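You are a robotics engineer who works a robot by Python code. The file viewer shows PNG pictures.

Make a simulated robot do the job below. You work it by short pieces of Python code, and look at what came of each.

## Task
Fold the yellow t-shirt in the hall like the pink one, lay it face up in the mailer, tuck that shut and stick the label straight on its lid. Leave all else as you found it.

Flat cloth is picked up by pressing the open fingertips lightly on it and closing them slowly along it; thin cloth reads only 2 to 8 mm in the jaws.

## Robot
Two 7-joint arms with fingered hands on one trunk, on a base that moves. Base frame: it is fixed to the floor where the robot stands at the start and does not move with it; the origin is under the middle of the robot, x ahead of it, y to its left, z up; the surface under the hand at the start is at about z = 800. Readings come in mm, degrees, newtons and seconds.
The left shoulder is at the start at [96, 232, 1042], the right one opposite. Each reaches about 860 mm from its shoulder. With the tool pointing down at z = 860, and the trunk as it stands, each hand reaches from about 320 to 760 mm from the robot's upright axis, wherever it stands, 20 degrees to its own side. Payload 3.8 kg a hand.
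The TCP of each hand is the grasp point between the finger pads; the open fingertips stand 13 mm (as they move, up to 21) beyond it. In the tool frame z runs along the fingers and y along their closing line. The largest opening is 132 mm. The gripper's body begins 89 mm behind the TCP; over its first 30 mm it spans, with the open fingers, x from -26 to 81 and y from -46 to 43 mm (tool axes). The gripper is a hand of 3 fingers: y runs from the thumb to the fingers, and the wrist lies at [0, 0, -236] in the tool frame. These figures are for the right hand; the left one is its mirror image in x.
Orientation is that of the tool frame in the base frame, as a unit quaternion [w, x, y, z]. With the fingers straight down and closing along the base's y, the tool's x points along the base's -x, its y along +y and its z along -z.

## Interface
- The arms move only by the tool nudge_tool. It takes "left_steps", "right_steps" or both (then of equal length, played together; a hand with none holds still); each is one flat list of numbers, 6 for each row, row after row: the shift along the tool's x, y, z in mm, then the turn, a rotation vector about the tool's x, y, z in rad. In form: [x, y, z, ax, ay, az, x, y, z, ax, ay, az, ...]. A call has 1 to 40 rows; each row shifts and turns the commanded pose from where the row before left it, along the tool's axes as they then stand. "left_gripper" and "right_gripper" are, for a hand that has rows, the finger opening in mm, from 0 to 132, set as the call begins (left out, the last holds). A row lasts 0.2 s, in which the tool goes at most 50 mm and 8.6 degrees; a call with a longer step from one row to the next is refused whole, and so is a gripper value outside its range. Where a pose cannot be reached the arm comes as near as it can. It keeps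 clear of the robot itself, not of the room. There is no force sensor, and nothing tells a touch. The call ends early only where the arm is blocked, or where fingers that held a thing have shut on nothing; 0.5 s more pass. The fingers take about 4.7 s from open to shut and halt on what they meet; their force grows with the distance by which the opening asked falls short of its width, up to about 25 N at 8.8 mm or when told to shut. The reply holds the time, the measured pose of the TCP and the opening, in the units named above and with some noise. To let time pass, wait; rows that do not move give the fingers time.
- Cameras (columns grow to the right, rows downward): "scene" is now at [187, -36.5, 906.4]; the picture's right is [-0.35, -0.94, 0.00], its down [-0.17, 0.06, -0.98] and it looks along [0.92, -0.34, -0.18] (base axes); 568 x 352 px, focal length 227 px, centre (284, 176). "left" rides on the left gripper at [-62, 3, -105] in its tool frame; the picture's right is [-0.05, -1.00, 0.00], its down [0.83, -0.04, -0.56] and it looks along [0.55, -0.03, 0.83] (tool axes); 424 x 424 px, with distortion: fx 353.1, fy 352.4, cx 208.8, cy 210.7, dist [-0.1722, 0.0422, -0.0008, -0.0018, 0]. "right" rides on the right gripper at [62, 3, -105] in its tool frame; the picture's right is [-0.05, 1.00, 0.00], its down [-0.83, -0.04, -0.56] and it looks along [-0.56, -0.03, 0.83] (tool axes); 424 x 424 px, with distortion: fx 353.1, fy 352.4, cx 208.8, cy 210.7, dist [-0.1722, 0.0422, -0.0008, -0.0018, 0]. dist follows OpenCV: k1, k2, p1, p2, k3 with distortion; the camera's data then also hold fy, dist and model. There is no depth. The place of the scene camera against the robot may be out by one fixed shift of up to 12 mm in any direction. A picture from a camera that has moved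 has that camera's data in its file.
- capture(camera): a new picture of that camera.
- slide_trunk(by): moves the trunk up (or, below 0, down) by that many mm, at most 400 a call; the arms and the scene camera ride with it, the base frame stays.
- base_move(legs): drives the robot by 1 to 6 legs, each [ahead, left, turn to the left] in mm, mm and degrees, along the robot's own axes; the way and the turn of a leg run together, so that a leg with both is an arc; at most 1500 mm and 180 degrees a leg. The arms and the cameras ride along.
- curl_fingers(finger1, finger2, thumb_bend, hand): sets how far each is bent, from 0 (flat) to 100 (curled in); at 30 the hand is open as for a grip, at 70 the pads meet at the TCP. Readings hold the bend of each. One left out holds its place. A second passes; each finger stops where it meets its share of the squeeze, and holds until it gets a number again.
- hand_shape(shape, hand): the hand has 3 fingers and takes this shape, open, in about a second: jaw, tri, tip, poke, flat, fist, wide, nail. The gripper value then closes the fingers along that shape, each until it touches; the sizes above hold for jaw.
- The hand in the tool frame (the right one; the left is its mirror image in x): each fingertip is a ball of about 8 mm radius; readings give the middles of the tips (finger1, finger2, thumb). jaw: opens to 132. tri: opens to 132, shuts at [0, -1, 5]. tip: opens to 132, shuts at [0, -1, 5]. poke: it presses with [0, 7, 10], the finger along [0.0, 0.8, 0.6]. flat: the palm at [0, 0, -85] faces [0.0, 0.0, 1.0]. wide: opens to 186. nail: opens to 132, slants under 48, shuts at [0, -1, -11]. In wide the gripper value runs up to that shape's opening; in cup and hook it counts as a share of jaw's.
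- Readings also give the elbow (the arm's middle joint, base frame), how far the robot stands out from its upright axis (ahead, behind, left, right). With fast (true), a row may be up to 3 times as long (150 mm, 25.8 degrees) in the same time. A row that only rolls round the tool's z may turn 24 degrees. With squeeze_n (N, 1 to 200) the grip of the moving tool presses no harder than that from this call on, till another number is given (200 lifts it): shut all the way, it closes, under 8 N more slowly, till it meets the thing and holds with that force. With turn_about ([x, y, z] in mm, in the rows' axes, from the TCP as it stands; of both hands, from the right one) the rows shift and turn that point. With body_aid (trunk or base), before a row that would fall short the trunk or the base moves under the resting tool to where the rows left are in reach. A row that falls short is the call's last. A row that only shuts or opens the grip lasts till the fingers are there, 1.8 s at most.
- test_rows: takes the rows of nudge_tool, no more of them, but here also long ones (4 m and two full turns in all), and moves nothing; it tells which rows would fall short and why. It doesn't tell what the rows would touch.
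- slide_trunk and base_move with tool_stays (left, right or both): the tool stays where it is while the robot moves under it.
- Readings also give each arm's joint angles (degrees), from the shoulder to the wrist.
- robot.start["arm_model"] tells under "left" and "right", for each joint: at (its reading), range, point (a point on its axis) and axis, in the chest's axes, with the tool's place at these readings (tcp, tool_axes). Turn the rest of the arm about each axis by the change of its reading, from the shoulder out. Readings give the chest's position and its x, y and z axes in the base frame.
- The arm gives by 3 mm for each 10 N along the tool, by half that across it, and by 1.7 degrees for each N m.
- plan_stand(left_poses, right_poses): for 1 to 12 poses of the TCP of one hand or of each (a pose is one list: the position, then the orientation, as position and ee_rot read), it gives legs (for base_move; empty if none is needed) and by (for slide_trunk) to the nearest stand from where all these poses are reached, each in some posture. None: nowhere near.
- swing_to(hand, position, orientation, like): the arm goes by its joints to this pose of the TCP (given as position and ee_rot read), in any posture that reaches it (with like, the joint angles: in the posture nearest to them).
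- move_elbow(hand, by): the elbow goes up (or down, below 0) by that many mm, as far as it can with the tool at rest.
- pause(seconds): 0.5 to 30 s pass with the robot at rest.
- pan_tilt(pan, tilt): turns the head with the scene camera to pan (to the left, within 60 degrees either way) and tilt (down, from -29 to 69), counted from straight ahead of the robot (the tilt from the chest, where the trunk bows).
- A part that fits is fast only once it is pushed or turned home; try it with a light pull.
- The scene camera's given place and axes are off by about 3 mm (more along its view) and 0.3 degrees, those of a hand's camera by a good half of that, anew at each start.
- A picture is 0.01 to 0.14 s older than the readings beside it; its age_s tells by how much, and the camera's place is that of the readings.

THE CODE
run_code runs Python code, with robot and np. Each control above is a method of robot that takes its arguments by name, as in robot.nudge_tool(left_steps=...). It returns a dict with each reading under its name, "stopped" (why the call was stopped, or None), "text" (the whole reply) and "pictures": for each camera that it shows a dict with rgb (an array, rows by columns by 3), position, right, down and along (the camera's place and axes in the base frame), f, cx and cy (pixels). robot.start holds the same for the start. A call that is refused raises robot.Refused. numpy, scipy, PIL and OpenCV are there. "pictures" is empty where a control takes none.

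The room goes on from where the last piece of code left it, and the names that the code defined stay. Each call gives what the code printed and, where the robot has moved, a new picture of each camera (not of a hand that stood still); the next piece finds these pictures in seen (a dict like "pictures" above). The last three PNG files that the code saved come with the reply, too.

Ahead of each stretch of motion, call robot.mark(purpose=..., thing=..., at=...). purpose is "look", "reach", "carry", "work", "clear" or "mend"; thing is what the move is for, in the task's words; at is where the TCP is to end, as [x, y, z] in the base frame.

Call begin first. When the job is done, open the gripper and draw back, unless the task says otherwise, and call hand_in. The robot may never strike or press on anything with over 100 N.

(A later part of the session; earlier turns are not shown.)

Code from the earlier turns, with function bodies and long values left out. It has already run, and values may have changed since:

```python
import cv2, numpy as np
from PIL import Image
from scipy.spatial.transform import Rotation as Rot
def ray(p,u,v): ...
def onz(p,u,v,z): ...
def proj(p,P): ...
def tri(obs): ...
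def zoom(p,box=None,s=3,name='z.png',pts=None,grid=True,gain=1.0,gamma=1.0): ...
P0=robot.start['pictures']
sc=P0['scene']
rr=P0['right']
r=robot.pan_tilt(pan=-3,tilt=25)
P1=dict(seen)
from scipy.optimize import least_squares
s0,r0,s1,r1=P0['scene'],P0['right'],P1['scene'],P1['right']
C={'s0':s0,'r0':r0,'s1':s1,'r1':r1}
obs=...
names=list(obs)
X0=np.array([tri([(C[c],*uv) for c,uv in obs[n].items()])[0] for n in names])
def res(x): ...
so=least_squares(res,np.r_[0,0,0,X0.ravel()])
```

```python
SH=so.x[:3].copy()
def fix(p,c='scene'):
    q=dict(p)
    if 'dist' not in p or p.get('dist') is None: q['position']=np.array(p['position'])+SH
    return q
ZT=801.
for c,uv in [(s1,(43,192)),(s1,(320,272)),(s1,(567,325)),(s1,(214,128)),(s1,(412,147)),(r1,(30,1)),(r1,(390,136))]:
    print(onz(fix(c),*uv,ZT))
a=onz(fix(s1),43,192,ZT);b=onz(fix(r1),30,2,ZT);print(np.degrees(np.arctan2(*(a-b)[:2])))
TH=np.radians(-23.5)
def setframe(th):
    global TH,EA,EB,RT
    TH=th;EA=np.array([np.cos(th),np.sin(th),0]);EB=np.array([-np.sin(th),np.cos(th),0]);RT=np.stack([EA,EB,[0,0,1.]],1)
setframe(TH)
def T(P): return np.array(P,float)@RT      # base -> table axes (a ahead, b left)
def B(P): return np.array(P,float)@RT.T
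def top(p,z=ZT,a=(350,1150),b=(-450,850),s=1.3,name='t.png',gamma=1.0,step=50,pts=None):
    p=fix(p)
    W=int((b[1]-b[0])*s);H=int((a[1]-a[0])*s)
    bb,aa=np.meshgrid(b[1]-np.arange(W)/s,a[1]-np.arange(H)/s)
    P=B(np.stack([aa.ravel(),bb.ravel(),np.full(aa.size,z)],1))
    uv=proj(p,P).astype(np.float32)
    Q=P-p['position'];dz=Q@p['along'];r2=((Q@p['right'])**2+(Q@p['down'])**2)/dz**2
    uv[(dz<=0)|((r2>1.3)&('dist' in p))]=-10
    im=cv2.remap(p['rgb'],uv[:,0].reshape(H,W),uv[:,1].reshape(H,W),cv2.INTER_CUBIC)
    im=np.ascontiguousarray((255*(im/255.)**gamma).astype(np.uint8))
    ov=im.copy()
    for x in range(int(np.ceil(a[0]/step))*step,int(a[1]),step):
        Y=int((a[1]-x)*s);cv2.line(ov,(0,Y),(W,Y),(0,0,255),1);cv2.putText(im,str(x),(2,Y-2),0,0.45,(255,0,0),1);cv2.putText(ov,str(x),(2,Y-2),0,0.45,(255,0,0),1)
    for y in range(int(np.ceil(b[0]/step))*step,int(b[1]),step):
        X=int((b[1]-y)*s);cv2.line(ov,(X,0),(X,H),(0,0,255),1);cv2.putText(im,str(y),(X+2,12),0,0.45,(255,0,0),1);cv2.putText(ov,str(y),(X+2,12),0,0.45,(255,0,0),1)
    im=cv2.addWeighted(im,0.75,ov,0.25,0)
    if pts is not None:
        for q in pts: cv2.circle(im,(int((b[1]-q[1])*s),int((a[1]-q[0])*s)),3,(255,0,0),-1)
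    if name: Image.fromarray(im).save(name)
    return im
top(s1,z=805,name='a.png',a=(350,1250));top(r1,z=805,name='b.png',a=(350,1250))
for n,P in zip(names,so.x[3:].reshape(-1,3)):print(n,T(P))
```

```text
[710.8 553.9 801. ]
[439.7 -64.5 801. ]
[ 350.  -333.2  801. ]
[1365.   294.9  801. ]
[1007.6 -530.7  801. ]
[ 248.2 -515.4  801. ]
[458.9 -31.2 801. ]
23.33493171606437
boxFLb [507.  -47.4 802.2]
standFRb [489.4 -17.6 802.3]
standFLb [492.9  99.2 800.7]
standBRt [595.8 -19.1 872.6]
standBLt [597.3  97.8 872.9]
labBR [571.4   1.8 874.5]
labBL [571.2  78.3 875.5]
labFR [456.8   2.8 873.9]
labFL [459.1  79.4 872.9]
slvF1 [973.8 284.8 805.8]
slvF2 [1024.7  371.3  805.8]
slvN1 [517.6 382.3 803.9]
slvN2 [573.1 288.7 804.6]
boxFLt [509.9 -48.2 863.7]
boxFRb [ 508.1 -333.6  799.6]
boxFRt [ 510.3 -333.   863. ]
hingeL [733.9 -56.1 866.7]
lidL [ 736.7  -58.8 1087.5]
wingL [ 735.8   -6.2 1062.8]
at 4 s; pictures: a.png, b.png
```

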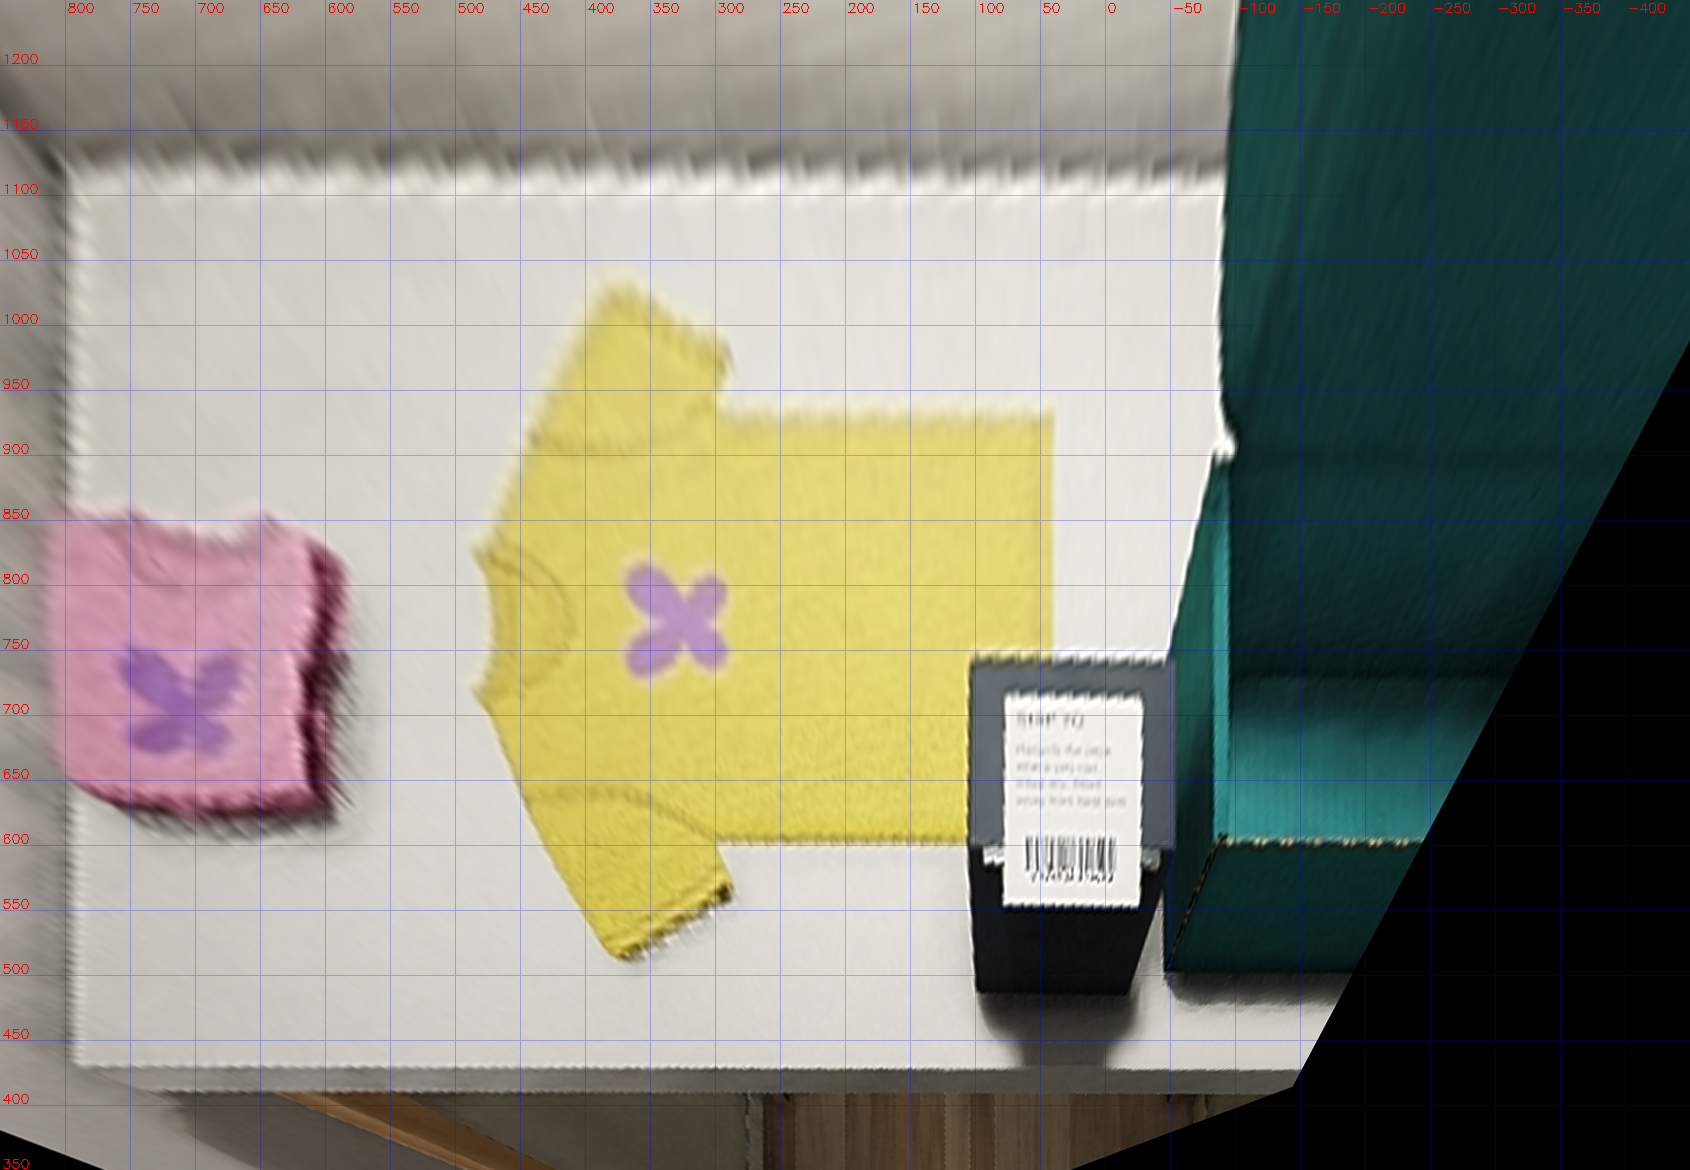

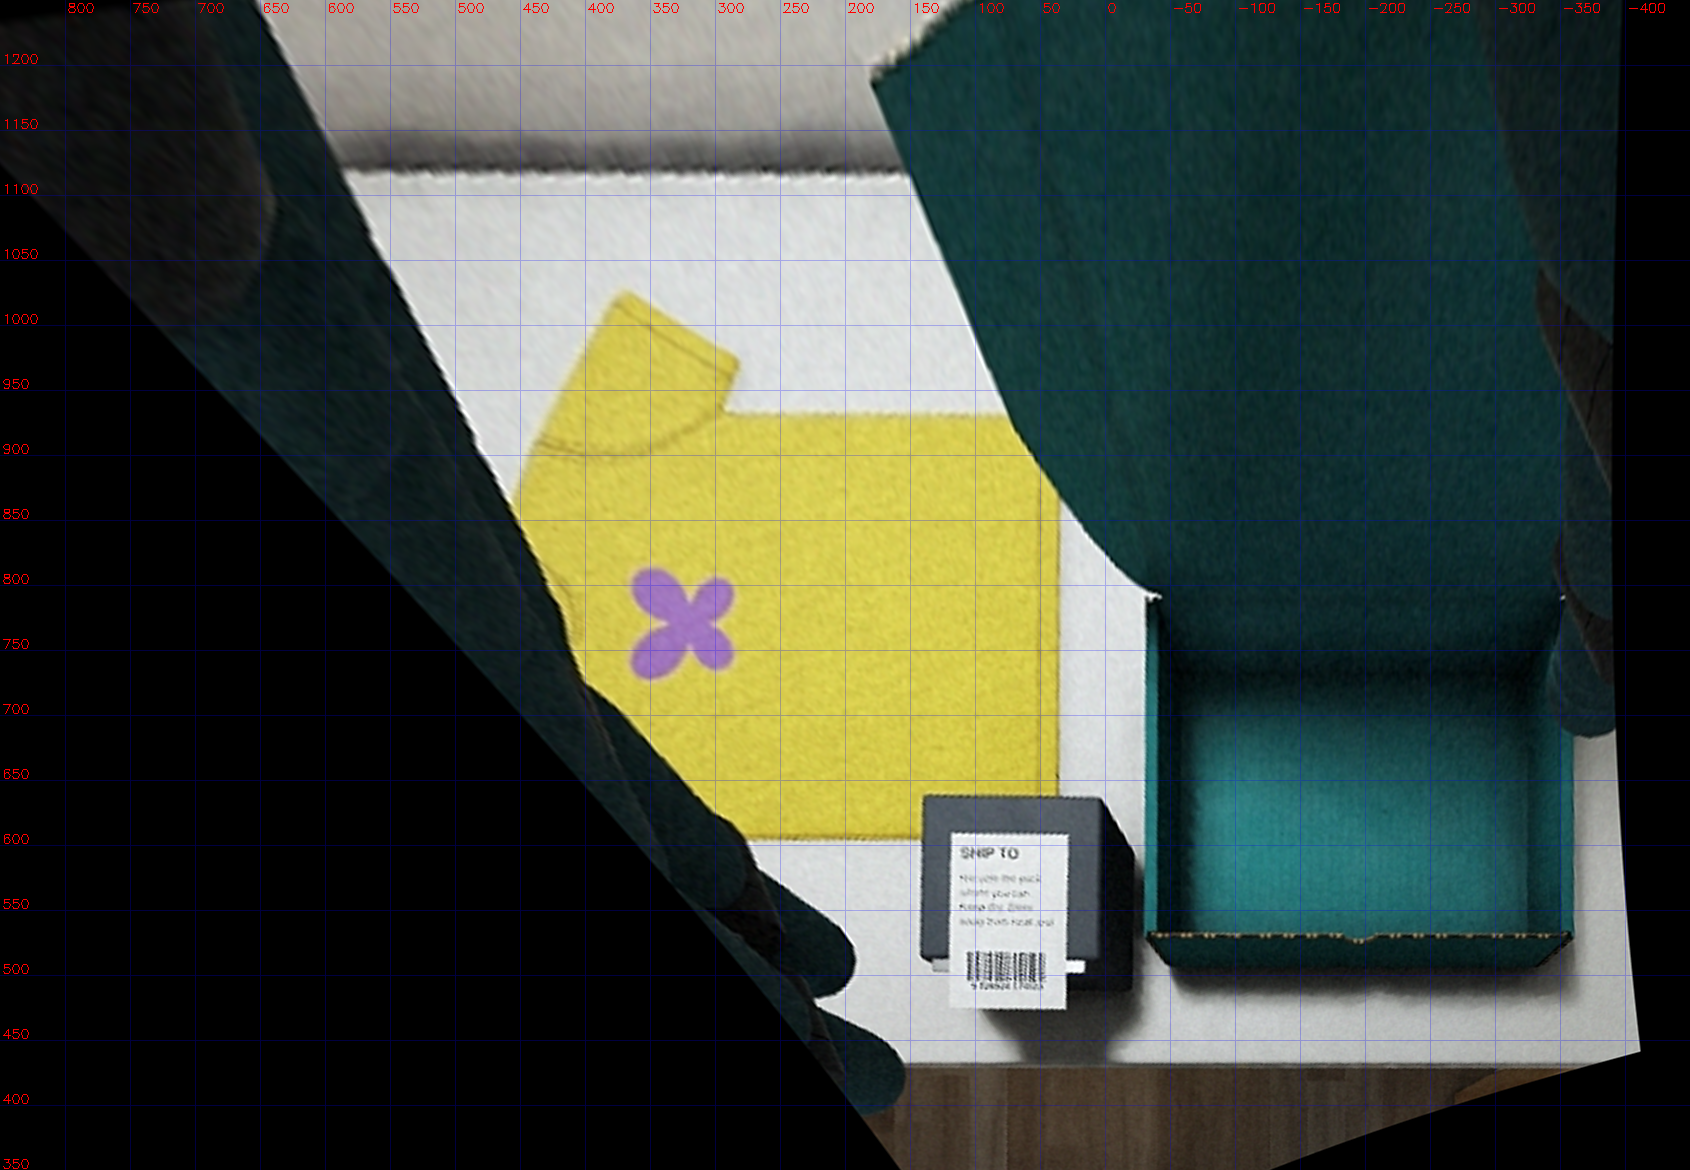

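```python
for uv in [(137,319),(105,351),(152,314),(400,325),(420,322),(440,351),(146,327),(408,339)]:
    print(uv,T(onz(fix(s0),*uv,0)))
l0,l1=P0['left'],P1['left']
print('foot',onz(l1,190,106,20),onz(l0,187,120,20))
def Rq(q): return Rot.from_quat([q[1],q[2],q[3],q[0]]).as_matrix()
def qR(R):
    q=Rot.from_matrix(R).as_quat();return [float(q[3]),float(q[0]),float(q[1]),float(q[2])]
def ori(yaw=0,pitch=0,roll=0):
    # tool axes in table frame. yaw 0: x=+b, y=+a, z=down. pitch>0: fingers point ahead(+a); roll>0: fingers point left(+b); yaw about up
    R0=np.array([[0,1,0],[1,0,0],[0,0,-1.]])
    return Rot.from_euler('z',yaw,degrees=True).as_matrix()@Rot.from_euler('y',-pitch,degrees=True).as_matrix()@Rot.from_euler('x',roll,degrees=True).as_matrix()@R0
def pose(p,R): return [float(x) for x in B(p)]+qR(RT@R)
r=robot.plan_stand(left_poses=[pose([859,450,815],ori()),pose([859,520,1170],ori(pitch=30)),pose([620,520,820],ori(pitch=45))],right_poses=[pose([859,55,815],ori()),pose([859,125,1170],ori(pitch=30)),pose([620,125,820],ori(pitch=45))])
print(r['text'])
zoom(s0,(60,150,200,210),s=10,name='a.png');zoom(l1,s=2,name='b.png');zoom(s0,(0,150,130,195),s=10,name='c.png')
```

```text
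(137, 319) [1113.3  823.5    0. ]
(105, 351) [943.3 842.2   0. ]
(152, 314) [1148.1  769.1    0. ]
(400, 325) [1146.7 -462.9   -0. ]
(420, 322) [1170.1 -568.3    0. ]
(440, 351) [1019.6 -572.3    0. ]
(146, 327) [1069.9  748.1    0. ]
(408, 339) [1071.  -464.7    0. ]
foot [107.1 102.8  20. ] [108.1 108.   20. ]
legs: None
by: None
at 4 s; pictures: scene, a.png, b.png, c.png
```

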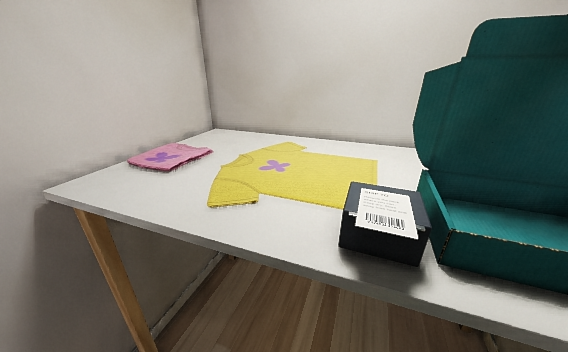

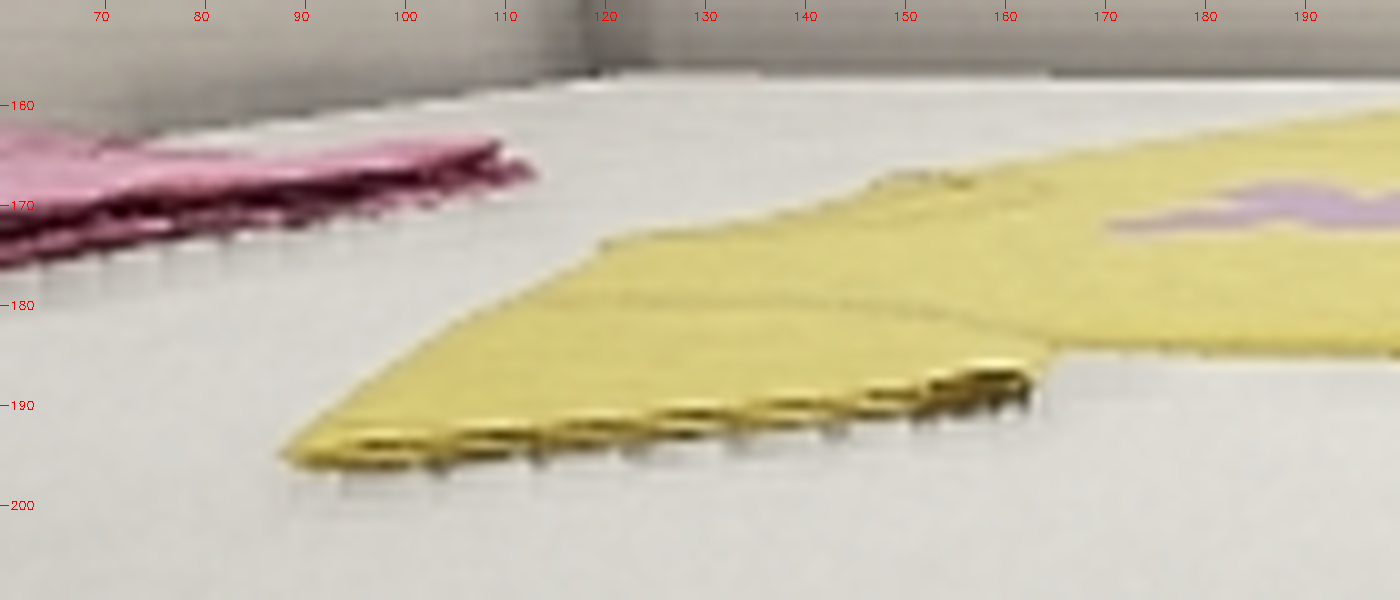

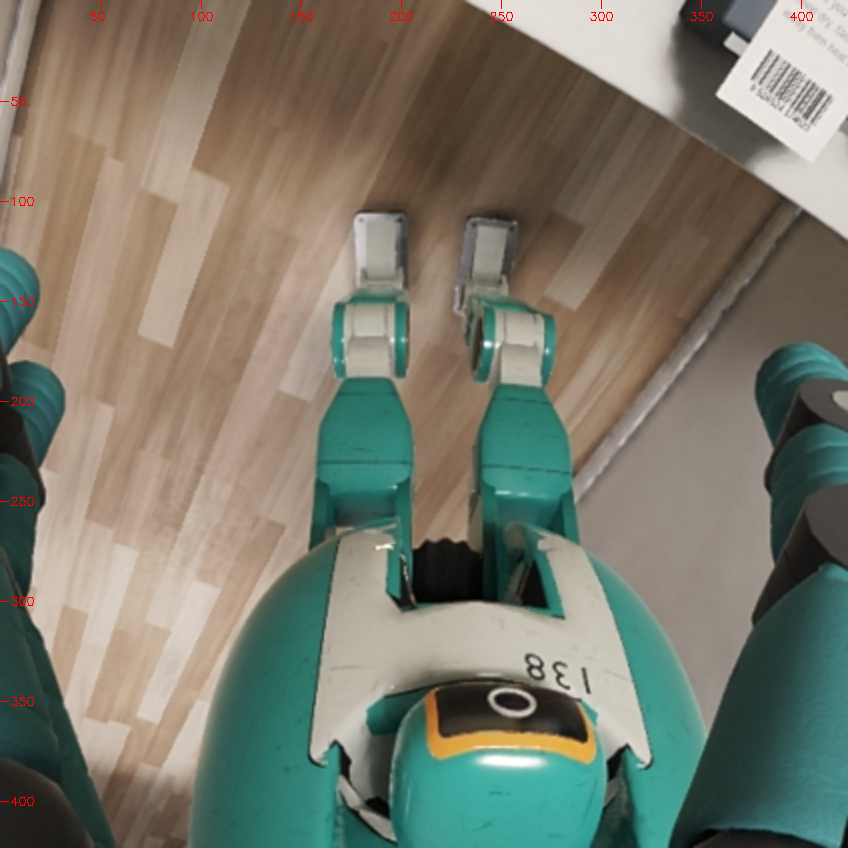

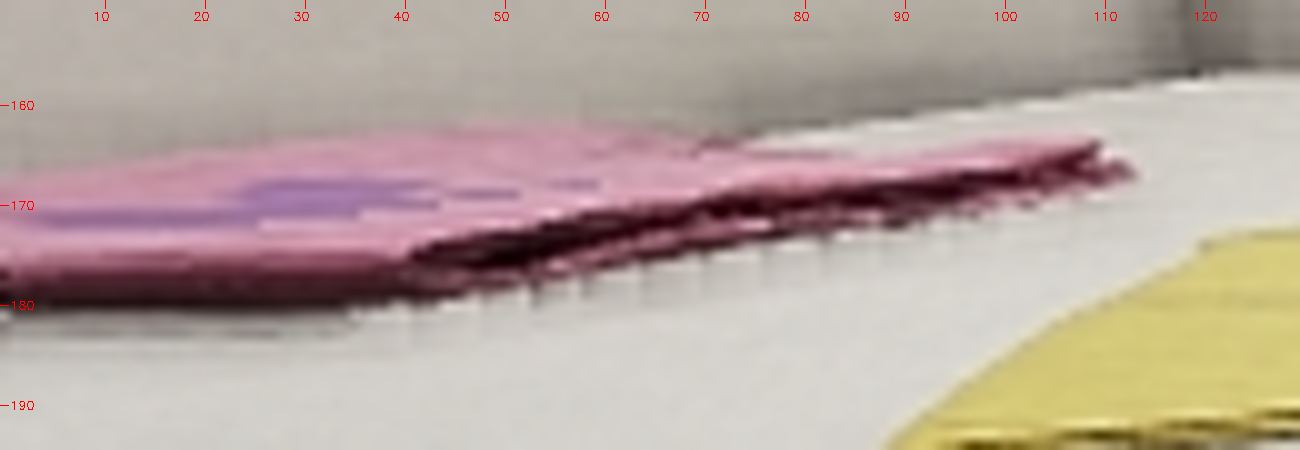

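```python
AM=robot.start['arm_model']
def rotm(ax,t):
    x,y,z=ax;K=np.array([[0,-z,y],[z,0,-x],[-y,x,0]]);return np.eye(3)+np.sin(t)*K+(1-np.cos(t))*K@K
AMc={h:dict(at=np.array(m['at']),pt=np.array(m['point']),ax=np.array([np.array(a)/np.linalg.norm(a) for a in m['axis']]),tcp=np.array(m['tcp']),R=Rot.from_matrix(np.array(m['tool_axes']).T).as_matrix(),rg=np.array(m['range'])) for h,m in AM.items()}
def fk(h,q):
    m=AMc[h];R=np.eye(3);t=np.zeros(3);pts=[];axs=[]
    for i in range(7):
        pts.append(R@m['pt'][i]+t);axs.append(R@m['ax'][i])
        Ri=rotm(m['ax'][i],np.radians(q[i]-m['at'][i]));ti=m['pt'][i]-Ri@m['pt'][i]
        t=R@ti+t;R=R@Ri
    return R@m['tcp']+t,R@m['R'],np.array(pts),np.array(axs)
def ik(h,p,R,q0,it=80,margin=3):
    m=AMc[h];q=np.array(q0,float);lo,hi=m['rg'][:,0]+margin,m['rg'][:,1]-margin
    for k in range(it):
        P,Q,pts,axs=fk(h,q)
        e=np.r_[p-P,Rot.from_matrix(R@Q.T).as_rotvec()*250]
        if np.linalg.norm(e)<0.3:break
        J=np.vstack([np.cross(axs,P-pts).T,axs.T*250])
        n=np.linalg.norm(e);ee=e*min(1,80/n)
        w=np.ones(7)
        for _ in range(3):
            Jw=J*w;dq=np.degrees(Jw.T@np.linalg.solve(Jw@Jw.T+400*np.eye(6),ee))*w
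            bad=((q+dq<lo)&(dq<0))|((q+dq>hi)&(dq>0))
            if not bad.any():break
            w[bad]=0
        q=np.clip(q+dq,lo,hi)
    return q,np.linalg.norm(e),pts
def chest(stand,dz):
    # stand=(a,b,heading deg in table axes); dz trunk below the top
    f=-dz/155.;x=-17.5+68.2*f;z=1183-156.3*f;bow=np.radians(7.1+23.7*f)
    Rz=rotm([0,0,1],np.radians(stand[2]))
    return np.array([stand[0],stand[1],0])+Rz@np.array([x,0,z]),Rz@rotm([0,1,0],bow)
rng=np.random.default_rng(0)
def sols(h,p,R,ch,n=25):
    c,Rc=ch;out=[]
    m=AMc[h]
    for k in range(n):
        q0=m['rg'][:,0]+rng.random(7)*(m['rg'][:,1]-m['rg'][:,0])
        q,e,pts=ik(h,Rc.T@(np.array(p)-c),Rc.T@R,q0)
        if e<1: out.append((q,pts@Rc.T+c))
    return out
for h in ('left','right'):
    m=AMc[h];print(np.linalg.norm(np.diff(np.vstack([m['pt'],m['tcp']]),axis=0),axis=1))
for dz in (0,-80,-155):
  for h,p,R in [('right',[859,55,815],ori()),('right',[859,55,815],ori(pitch=20)),('right',[679,55,815],ori()),('left',[859,450,815],ori()),('right',[859,125,1170],ori(pitch=45)),('right',[620,125,820],ori(pitch=45))]:
    s_=sols(h,p,R,chest((200,290,0),dz),10)
    print(dz,h,p,len(s_))
    for q,pts in s_[:3]: print('    ',q,pts[3])
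```

```text
[ 69.   96.7 227.6  99.8 202.4  55.1 181.3]
[ 69.   96.7 227.6  99.7 202.3  55.1 181.4]
0 right [859, 55, 815] 0
0 right [859, 55, 815] 7
     [  94.6   37.6 -120.9   55.6  -68.8   37.1 -145.7] [ 538.4  -28.  1195.6]
     [ 64.4  34.2 -46.7  55.4  52.4 -69.9  28.5] [ 501.1  -54.5 1063.4]
     [ 99.9  -4.9 136.3  55.4  88.9  46.7 143.3] [ 528.4  160.9 1163.1]
0 right [679, 55, 815] 2
     [  43.1   33.4  -23.7   89.9   45.7 -108.    33.8] [426.7 -88.3 979.2]
     [  49.6   43.9  -39.5   90.3 -120.3   97.4 -138. ] [ 441.4 -124.9 1027.8]
0 left [859, 450, 815] 0
0 right [859, 125, 1170] 8
     [136.7 -19.1 127.2  86.5 101.4  57.4 135.8] [ 435.4  277.  1314.3]
     [ 141.8   46.7 -136.9   86.3  -77.7   34.  -117.8] [ 445.   -13.3 1434.3]
     [ 142.3   46.1 -138.    86.3  103.4  -33.2   61.8] [ 444.1  -10.1 1436.2]
0 right [620, 125, 820] 4
     [  2.2   5.9 -19.  128.1 -11.5 -79.1  19.4] [203.   24.2 857.5]
     [ -3.5 -18.7  -6.5 127.8 -15.9 -72.5  -7.6] [176.8 153.4 875.9]
     [ 106.3   32.8 -142.3  128.9   13.1  -71.7  156.1] [ 542.1    8.  1247.5]
-80 right [859, 55, 815] 5
     [  88.5    7.1   42.4   42.6  -27.4 -104.5   -9.8] [ 566.1   91.9 1002.5]
     [118.7   8.9 143.7  42.3  57.8  71.2 161.3] [ 579.4  123.1 1132.2]
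     [  84.7   28.9  -21.1   42.4   41.2 -101.6   14.6] [ 567.4   -0.7 1013.6]
-80 right [859, 55, 815] 6
     [ 66.2  29.1 -11.   76.4  28.8 -97.8  20.8] [516.3 -37.7 926.5]
     [ 84.3 -12.8  60.9  77.4 138.5  91.7 151.3] [519.  180.9 957. ]
     [  71.3   -0.6   32.    76.8  -17.5 -101.1  -12.1] [513.2 108.7 909.5]
-80 right [679, 55, 815] 3
     [  63.8   55.8  -35.5  105.1   71.1 -104.6   52.1] [ 478.5 -156.9  986. ]
     [  85.9   69.   -69.6  106.   -93.8   82.2 -123.4] [ 492.  -174.5 1093.6]
     [ 137.1   56.5 -143.5  105.2  -59.8   40.2 -134.3] [ 518.7  -72.7 1269.2]
-80 left [859, 450, 815] 7
     [112.6  -3.1 114.8  39.5 -94.6 -81.8 -13.5] [ 565.1  409.9 1091.5]
     [ 115.5   29.9 -125.3   39.6  136.9  -68.3   21.1] [ 585.8  533.7 1141.4]
     [ 117.9    0.7  135.6   39.4 -113.8  -74.8  -11.7] [ 568.8  417.6 1117.7]
-80 right [859, 125, 1170] 4
     [ 104.3   49.5  -34.9   87.5   52.9 -100.8   45.4] [ 560.   -68.8 1151.5]
     [164.8  -8.7 138.   87.7  81.7  53.3 139.4] [ 425.6  259.7 1317.7]
     [ 154.4   60.1 -118.9   88.1   96.5  -55.3   57.5] [ 462.9  -67.3 1343.7]
-80 right [620, 125, 820] 0
-155 right [859, 55, 815] 4
     [  97.    43.5  -30.7   61.5   58.9 -111.    27.2] [595.4 -51.7 959.3]
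     [124.5  56.2 -96.2  62.3 107.6 -81.2  30.6] [ 590.5  -71.2 1088.1]
     [ 104.1   51.1  -52.    61.9 -102.9  100.9 -148.6] [ 593.6  -73.3 1001.4]
-155 right [859, 55, 815] 4
     [152.2  -0.8 143.5  89.2 -98.7 -50.3 -50.7] [ 555.   215.8 1154.4]
     [ 121.1   69.1  -91.4   90.2  -94.5   65.5 -129.3] [ 553.1 -135.2 1088.6]
     [  84.6   51.7  -28.2   89.  -126.    99.2 -141.5] [ 556.5 -110.7  924. ]
-155 right [679, 55, 815] 8
     [ 159.5  -12.3  140.1  114.5 -105.5  -66.6  -57.5] [ 506.4  272.4 1162.6]
     [ -62.5  138.4   95.8  105.8  -81.6   81.8 -124.6] [ 487.3 -171.3 1089.3]
     [  96.3   77.1  -56.1  115.   -87.6   93.9 -119. ] [ 509.2 -190.1 1030. ]
-155 left [859, 450, 815] 7
     [ 117.6   47.4  -77.7   60.2  -85.5   89.6 -141.2] [ 608.6  613.5 1051.1]
     [ 135.5   45.3 -116.9   60.1  -55.4   72.5 -147.3] [ 602.6  585.5 1124.9]
     [142.1  -2.3 133.8  59.9  66.7  77.8 158.9] [ 575.2  369.8 1102.7]
-155 right [859, 125, 1170] 3
     [133.7  59.3 -50.7  84.2  67.9 -99.9  48.3] [ 567.1  -77.1 1155.5]
     [160.6 -14.9  95.5  84.7  96.7  84.3 143.2] [ 488.6  278.6 1180.6]
     [151.4 -14.6  80.9  84.7 105.3  93.1 144.9] [ 513.9  272.7 1147.6]
-155 right [620, 125, 820] 0
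at 4 s; pictures: none, as the robot has not moved
```

```python
def follow(h,path,ch,q0):
    c,Rc=ch;q=np.array(q0,float);out=[]
    for p,R in path:
        q,e,pts=ik(h,Rc.T@(np.array(p)-c),Rc.T@R,q)
        out.append((q.copy(),e,pts@Rc.T+c))
    return out
def dens(keys,n=5):
    out=[]
    for (p0,R0),(p1,R1) in zip(keys[:-1],keys[1:]):
        rv=Rot.from_matrix(R0.T@R1).as_rotvec()
        for t in np.arange(1,n+1)/n: out.append((np.array(p0)*(1-t)+np.array(p1)*t,R0@Rot.from_rotvec(rv*t).as_matrix()))
    return out
for st,dz in [((240,310,0),-90),((230,310,0),-110)]:
  for h,b0 in [('right',59),('left',440)]:
    keys=[([640,b0,1060],ori()),([679,b0,820],ori()),([660,b0+50,950],ori()),([550,b0+75,1150],ori(pitch=10)),([720,b0+75,1000],ori()),([880,b0+75,825],ori())]
    o=follow(h,dens(keys),chest(st,dz),[110,60,-75,95,-80,90,-115])
    print(st,dz,h)
    for q,e,pts in o[4::5]: print('  ',q,round(e,1),pts[3],pts[1])
```

```text
(240, 310, 0) -90 right
   [  94.3   78.5  -79.1  117.2  -90.1   76.7 -119.8] 0.0 [ 509.5 -177.7 1124.8] [ 307.3   73.5 1097.4]
   [ 109.1   76.8  -71.6  119.6  -75.3   90.6 -112. ] 0.0 [ 522.3 -156.2 1175.9] [ 308.    75.1 1102.4]
   [136.3  78.9 -57.1 124.1 -50.5 107.2 -94.6] 0.0 [ 483.  -141.9 1270.5] [ 305.9   77.5 1111.5]
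   [ 114.5   67.2  -70.3  102.   -73.8   97.8 -117.8] 0.1 [ 557.9 -112.5 1187.7] [ 308.    75.6 1104.2]
   [ 102.7   42.5  -78.1   55.4  -87.2   84.1 -145.2] 0.0 [ 620.   -10.8 1090.7] [ 307.9   74.4 1100.2]
(240, 310, 0) -90 left
   [ 100.3   59.6  -80.4  113.9  -91.6   79.9 -103.5] 0.0 [ 581.7  717.9 1109.2] [ 307.7  545.8 1099.4]
   [ 110.4   73.3  -72.2  119.1  -75.4   90.4 -108.9] 0.0 [ 536.3  762.2 1176.6] [ 308.   544.8 1102.8]
   [135.1  84.6 -56.6 124.9 -50.2 108.4 -99.5] 0.0 [ 461.5  784.  1260.8] [ 306.1  542.6 1111.1]
   [ 113.5   71.4  -70.2  102.8  -73.7   97.9 -121.3] 0.1 [ 542.8  751.1 1187.4] [ 308.   544.5 1103.9]
   [ 101.7   45.8  -78.    56.5  -86.9   83.9 -147.5] 0.0 [ 614.4  649.3 1091.6] [ 307.8  545.7 1099.9]
(230, 310, 0) -110 right
   [  98.4   80.3  -76.8  117.4  -87.8   79.4 -120.3] 0.0 [ 505.9 -178.9 1109.8] [ 306.7   74.  1076.2]
   [ 113.5   77.5  -69.5  118.3  -73.3   93.7 -112.3] 0.0 [ 521.5 -154.6 1158.9] [ 307.3   75.5 1081.2]
   [141.   77.8 -56.1 120.2 -49.7 110.8 -94.6] 0.0 [ 487.  -134.7 1253.3] [ 305.    77.8 1090.4]
   [ 118.9   67.5  -68.5  100.   -72.9  101.  -118.1] 0.1 [ 558.2 -108.8 1170.8] [ 307.2   76.  1083.1]
   [ 106.9   44.   -76.7   55.6  -87.5   86.6 -145.2] 0.0 [ 619.2  -11.4 1077.7] [ 307.2   74.9 1079. ]
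(230, 310, 0) -110 left
   [ 104.4   61.3  -78.1  114.2  -89.5   82.5 -103.8] 0.0 [ 579.5  719.5 1094.8] [ 307.1  545.4 1078.2]
   [ 114.6   74.1  -69.9  117.7  -73.4   93.6 -109.2] 0.0 [ 535.4  760.6 1159.3] [ 307.3  544.4 1081.6]
   [140.1  83.4 -56.  121.  -49.4 111.9 -99.3] 0.1 [ 466.7  776.8 1244.1] [ 305.1  542.3 1090.1]
   [ 118.1   71.7  -68.8  100.8  -72.7  101.  -121.7] 0.1 [ 543.2  747.4 1171. ] [ 307.3  544.  1082.8]
   [ 106.1   47.3  -76.9   56.7  -87.    86.3 -147.5] 0.0 [ 613.5  649.9 1079.1] [ 307.2  545.2 1078.7]
at 4 s; pictures: none, as the robot has not moved
```

```python
S={}
def upd(r):
    for k,v in r.items():
        if k not in('pictures','text'): S[k]=v
    return r
def st():
    for h in('left','right'):
        R=RT.T@Rq(S[h+'_ee_rot'])
        print(h,T(S[h+'_position']),'z',np.round(R[:,2],2).tolist(),'y',np.round(R[:,1],2).tolist(),'w',S[h+'_gripper_width'],'elb',T(S[h+'_elbow']),'q',S[h+'_joint angles'])
    x,y,hd=S['robot x, y, heading'];print('base',T([x,y,0])[:2],round(hd-np.degrees(TH),1),'trunk',S['trunk travel left (down, up)'],'t',S['time_s'],'stopped',S['stopped'])
def leg_to(a,b,hd=0):
    x,y,h0=S['robot x, y, heading'];tgt=B([a,b,0]);d=rotm([0,0,1],-np.radians(h0))@(tgt-np.array([x,y,0]))
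    th=np.radians(hd+np.degrees(TH)-h0)
    k=1 if abs(th)<1e-4 else (th/2)/np.sin(th/2)
    v=rotm([0,0,1],-th/2)@d*k
    return [float(v[0]),float(v[1]),float(np.degrees(th))]
# wall position from the corner line
o,d=ray(fix(s1),210,100);o,d=T(o),T(d);print('corner',o+d*(1160-o[0])/d[0])
o,d=ray(fix(s0),112,100);o,d=T(o),T(d);print('corner',o+d*(1160-o[0])/d[0])
robot.mark(purpose='reach',thing='yellow t-shirt',at=[float(x) for x in B([640,80,1040])])
upd(robot.swing_to(hand='right',position=[490,-200,1130],orientation=qR(ori()),like=[100,55,-80,95,-85,85,-120]));st()
lg=leg_to(150,285);print(lg)
upd(robot.base_move(legs=[lg]));st()
```

```text
corner [1160.   836.7  932.8]
corner [1160.   841.2 1046.9]
left [ 377.   222.9 1177.8] z [0.0, -0.01, -1.0] y [-0.39, 0.92, -0.01] w 131.7 elb [ 165.1  412.9 1320.9] q [111.1, 43.6, -64.1, 85.9, -70.7, 106.2, -19.4]
right [ 529.9   11.8 1129.6] z [-0.0, -0.0, -1.0] y [0.92, 0.4, -0.0] w 131.7 elb [ 415.6 -258.7 1313.9] q [107.9, 61.0, -77.2, 85.5, -71.0, 98.4, -131.0]
base [-0.   0.1] 23.8 trunk [-482.0, 0.0] t 9.6 stopped None
[207.05002280294275, 249.63737095755644, -23.8]
left [ 579.7  336.9 1177.8] z [-0.0, -0.0, -1.0] y [-0.0, 1.0, -0.0] w 131.7 elb [ 458.7  595.4 1320. ] q [111.1, 43.6, -64.1, 85.9, -70.7, 106.2, -19.4]
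right [ 637.9   83.  1130. ] z [-0.0, -0.0, -1.0] y [1.0, 0.01, -0.0] w 131.7 elb [ 427.4 -122.8 1314. ] q [107.9, 61.0, -77.2, 85.7, -71.0, 98.4, -130.9]
base [145.3 275.8] 0.6 trunk [-481.0, 0.0] t 12.8 stopped None
at 13 s; pictures: scene, right, left
```

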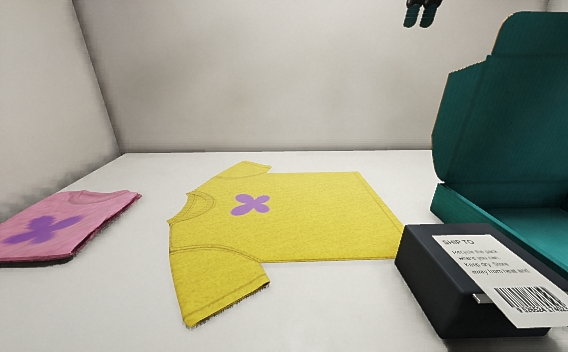

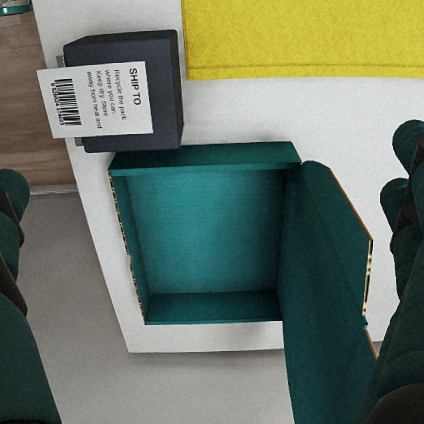

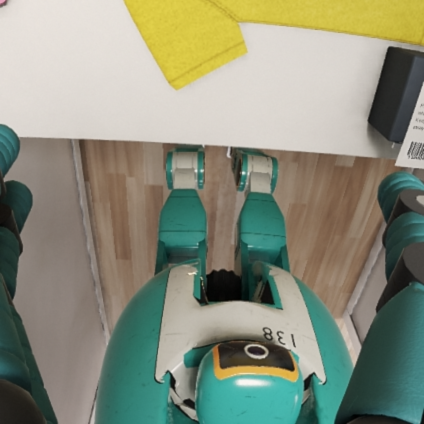

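```python
P2=dict(seen)
from scipy.interpolate import PchipInterpolator
from scipy.spatial.transform import Slerp
CMD={}
def meas(h): return T(S[h+'_position']),RT.T@Rq(S[h+'_ee_rot'])
def sync(*hs):
    for h in hs or('left','right'): CMD[h]=meas(h)
def cost(k0,k1,v,w):
    return max(np.linalg.norm(np.array(k1[0])-k0[0])/v,np.degrees(Rot.from_matrix(k0[1].T@k1[1]).magnitude())/w,1e-3)
def plan(keys,v=35,w=6.5,ease=True,n=None):
    # keys: {hand:[(p,R),...]} same number of keys; returns {hand:[(p,R) per row]}
    K={h:[CMD[h]]+[(np.array(p,float),R) for p,R in ks] for h,ks in keys.items()}
    m=len(next(iter(K.values())))
    vs=np.broadcast_to(v,(m-1,))
    ts=np.r_[0,np.cumsum([max(cost(k[i],k[i+1],vs[i],w) for k in K.values()) for i in range(m-1)])]
    N=n or int(np.ceil(ts[-1]))+(2 if ease else 0)
    while True:
        wt=np.ones(N)
        if ease and N>=4: wt[0]=wt[-1]=0.35;wt[1]=wt[-2]=0.75
        tt=np.clip(np.cumsum(wt)/wt.sum()*ts[-1],0,ts[-1])
        out={};ok=True
        for h,k in K.items():
            P=PchipInterpolator(ts,np.array([x[0] for x in k]))(tt)
            Rs=Slerp(ts,Rot.from_matrix(np.array([x[1] for x in k])))(tt).as_matrix()
            out[h]=list(zip(P,Rs))
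            rw=np.array(rows(h,out[h])).reshape(-1,6)
            if np.linalg.norm(rw[:,:3],axis=1).max()>49.5 or np.degrees(np.linalg.norm(rw[:,3:],axis=1)).max()>8.5: ok=False
        if ok: return out
        N+=1
def rows(h,path,start=None):
    p0,R0=start or CMD[h];o=[]
    for p,R in path:
        o+=list(R0.T@(p-p0))+list(Rot.from_matrix(R0.T@R).as_rotvec());p0,R0=p,R
    return [float(x) for x in o]
def test(paths):
    kw={}
    for h,pa in paths.items():
        if len(pa)>40: pa=[pa[i] for i in np.linspace(0,len(pa)-1,40).round().astype(int)]
        kw[h+'_steps']=rows(h,pa)
    print(robot.test_rows(**kw)['text'])
def play(paths,grip=None,quiet=False,**kw):
    N=len(next(iter(paths.values())))
    for i in range(0,N,40):
        a=dict(kw)
        for h,pa in paths.items():
            a[h+'_steps']=rows(h,pa[i:i+40])
            if grip and h in grip and i==0: a[h+'_gripper']=float(grip[h])
        r=upd(robot.nudge_tool(**a))
        if r['stopped']:
            print('STOPPED',r['stopped']);print(r['text']);sync(*paths);break
        for h,pa in paths.items(): CMD[h]=pa[i:i+40][-1]
    if not quiet:
        st()
        for h in paths: print(h,'err',meas(h)[0]-CMD[h][0],round(np.degrees(Rot.from_matrix(meas(h)[1].T@CMD[h][1]).magnitude()),1),'tips',S[h+'_fingertips'])
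    return r
def go(left=None,right=None,grip=None,v=35,w=6.5,ease=True,n=None,**kw):
    keys={h:k for h,k in(('left',left),('right',right)) if k}
    return play(plan(keys,v,w,ease,n),grip,**kw)
def mark(purpose,thing,at): robot.mark(purpose=purpose,thing=thing,at=[round(float(x),1) for x in B(at)])
mark('reach','yellow t-shirt',[690,440,1060])
upd(robot.slide_trunk(by=-80));st()
sync()
pa=plan({'left':[([690,440,1060],ori())],'right':[([665,70,990],ori())]})
test(pa)
r=play(pa)
```

```text
left [ 579.   337.  1099.2] z [0.0, -0.01, -1.0] y [-0.0, 1.0, -0.01] w 131.7 elb [ 522.1  600.1 1201. ] q [120.6, 46.8, -51.1, 97.4, -72.0, 114.7, -6.2]
right [ 637.    82.6 1051.5] z [-0.0, 0.0, -1.0] y [1.0, 0.01, -0.0] w 131.7 elb [ 489.2 -141.8 1156. ] q [105.9, 64.5, -46.5, 98.8, -79.2, 115.0, -118.1]
base [145.3 275.9] 0.6 trunk [-401.0, 80.0] t 14.3 stopped None
every row is in reach
left fingertips at the last pose, as now bent (base frame): [[872.0, 88.0, 1054.0], [881.0, 110.0, 1054.0], [740.0, 158.0, 1055.0]]
right fingertips at the last pose, as now bent (base frame): [[711.0, -220.0, 984.0], [702.0, -242.0, 984.0], [570.0, -171.0, 985.0]]
left [ 690.1  440.  1059.1] z [-0.01, 0.0, -1.0] y [1.0, -0.0, -0.01] w 131.7 elb [ 498.4  651.9 1213.2] q [123.0, 58.1, -70.3, 81.8, -74.8, 104.9, -126.6]
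right [665.9  70.7 989.2] z [-0.0, 0.0, -1.0] y [1.0, 0.0, -0.0] w 131.7 elb [ 477.5 -154.6 1167.9] q [109.8, 68.9, -65.0, 97.2, -78.9, 100.0, -124.7]
base [145.3 275.9] 0.6 trunk [-401.0, 80.0] t 17.9 stopped None
left err [ 0.1 -0.  -0.9] 0.4 tips [[-12.8, 74.0, 4.2], [11.9, 73.7, 5.0], [-0.4, -75.4, 3.5]]
right err [ 0.9  0.7 -0.8] 0.3 tips [[11.9, 73.7, 5.1], [-11.5, 74.2, 5.1], [0.0, -75.3, 4.3]]
at 18 s; pictures: scene, right, left
```

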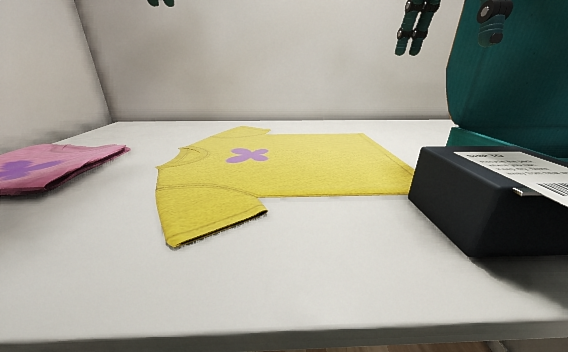

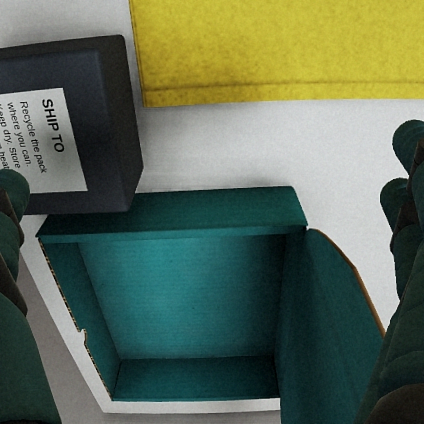

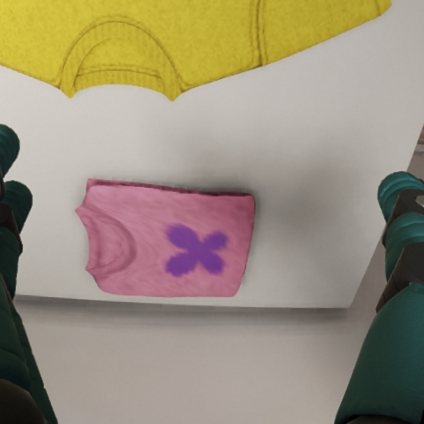

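```python
P3=dict(seen)
top(P3['left'],z=816,a=(480,950),b=(380,820),s=2.6,name='a.png')
top(P3['right'],z=805,a=(480,950),b=(-100,200),s=2.6,name='b.png')
zoom(P3['left'],(40,0,400,320),s=4,name='c.png')
```

```text
at 18 s; pictures: a.png, b.png, c.png
```

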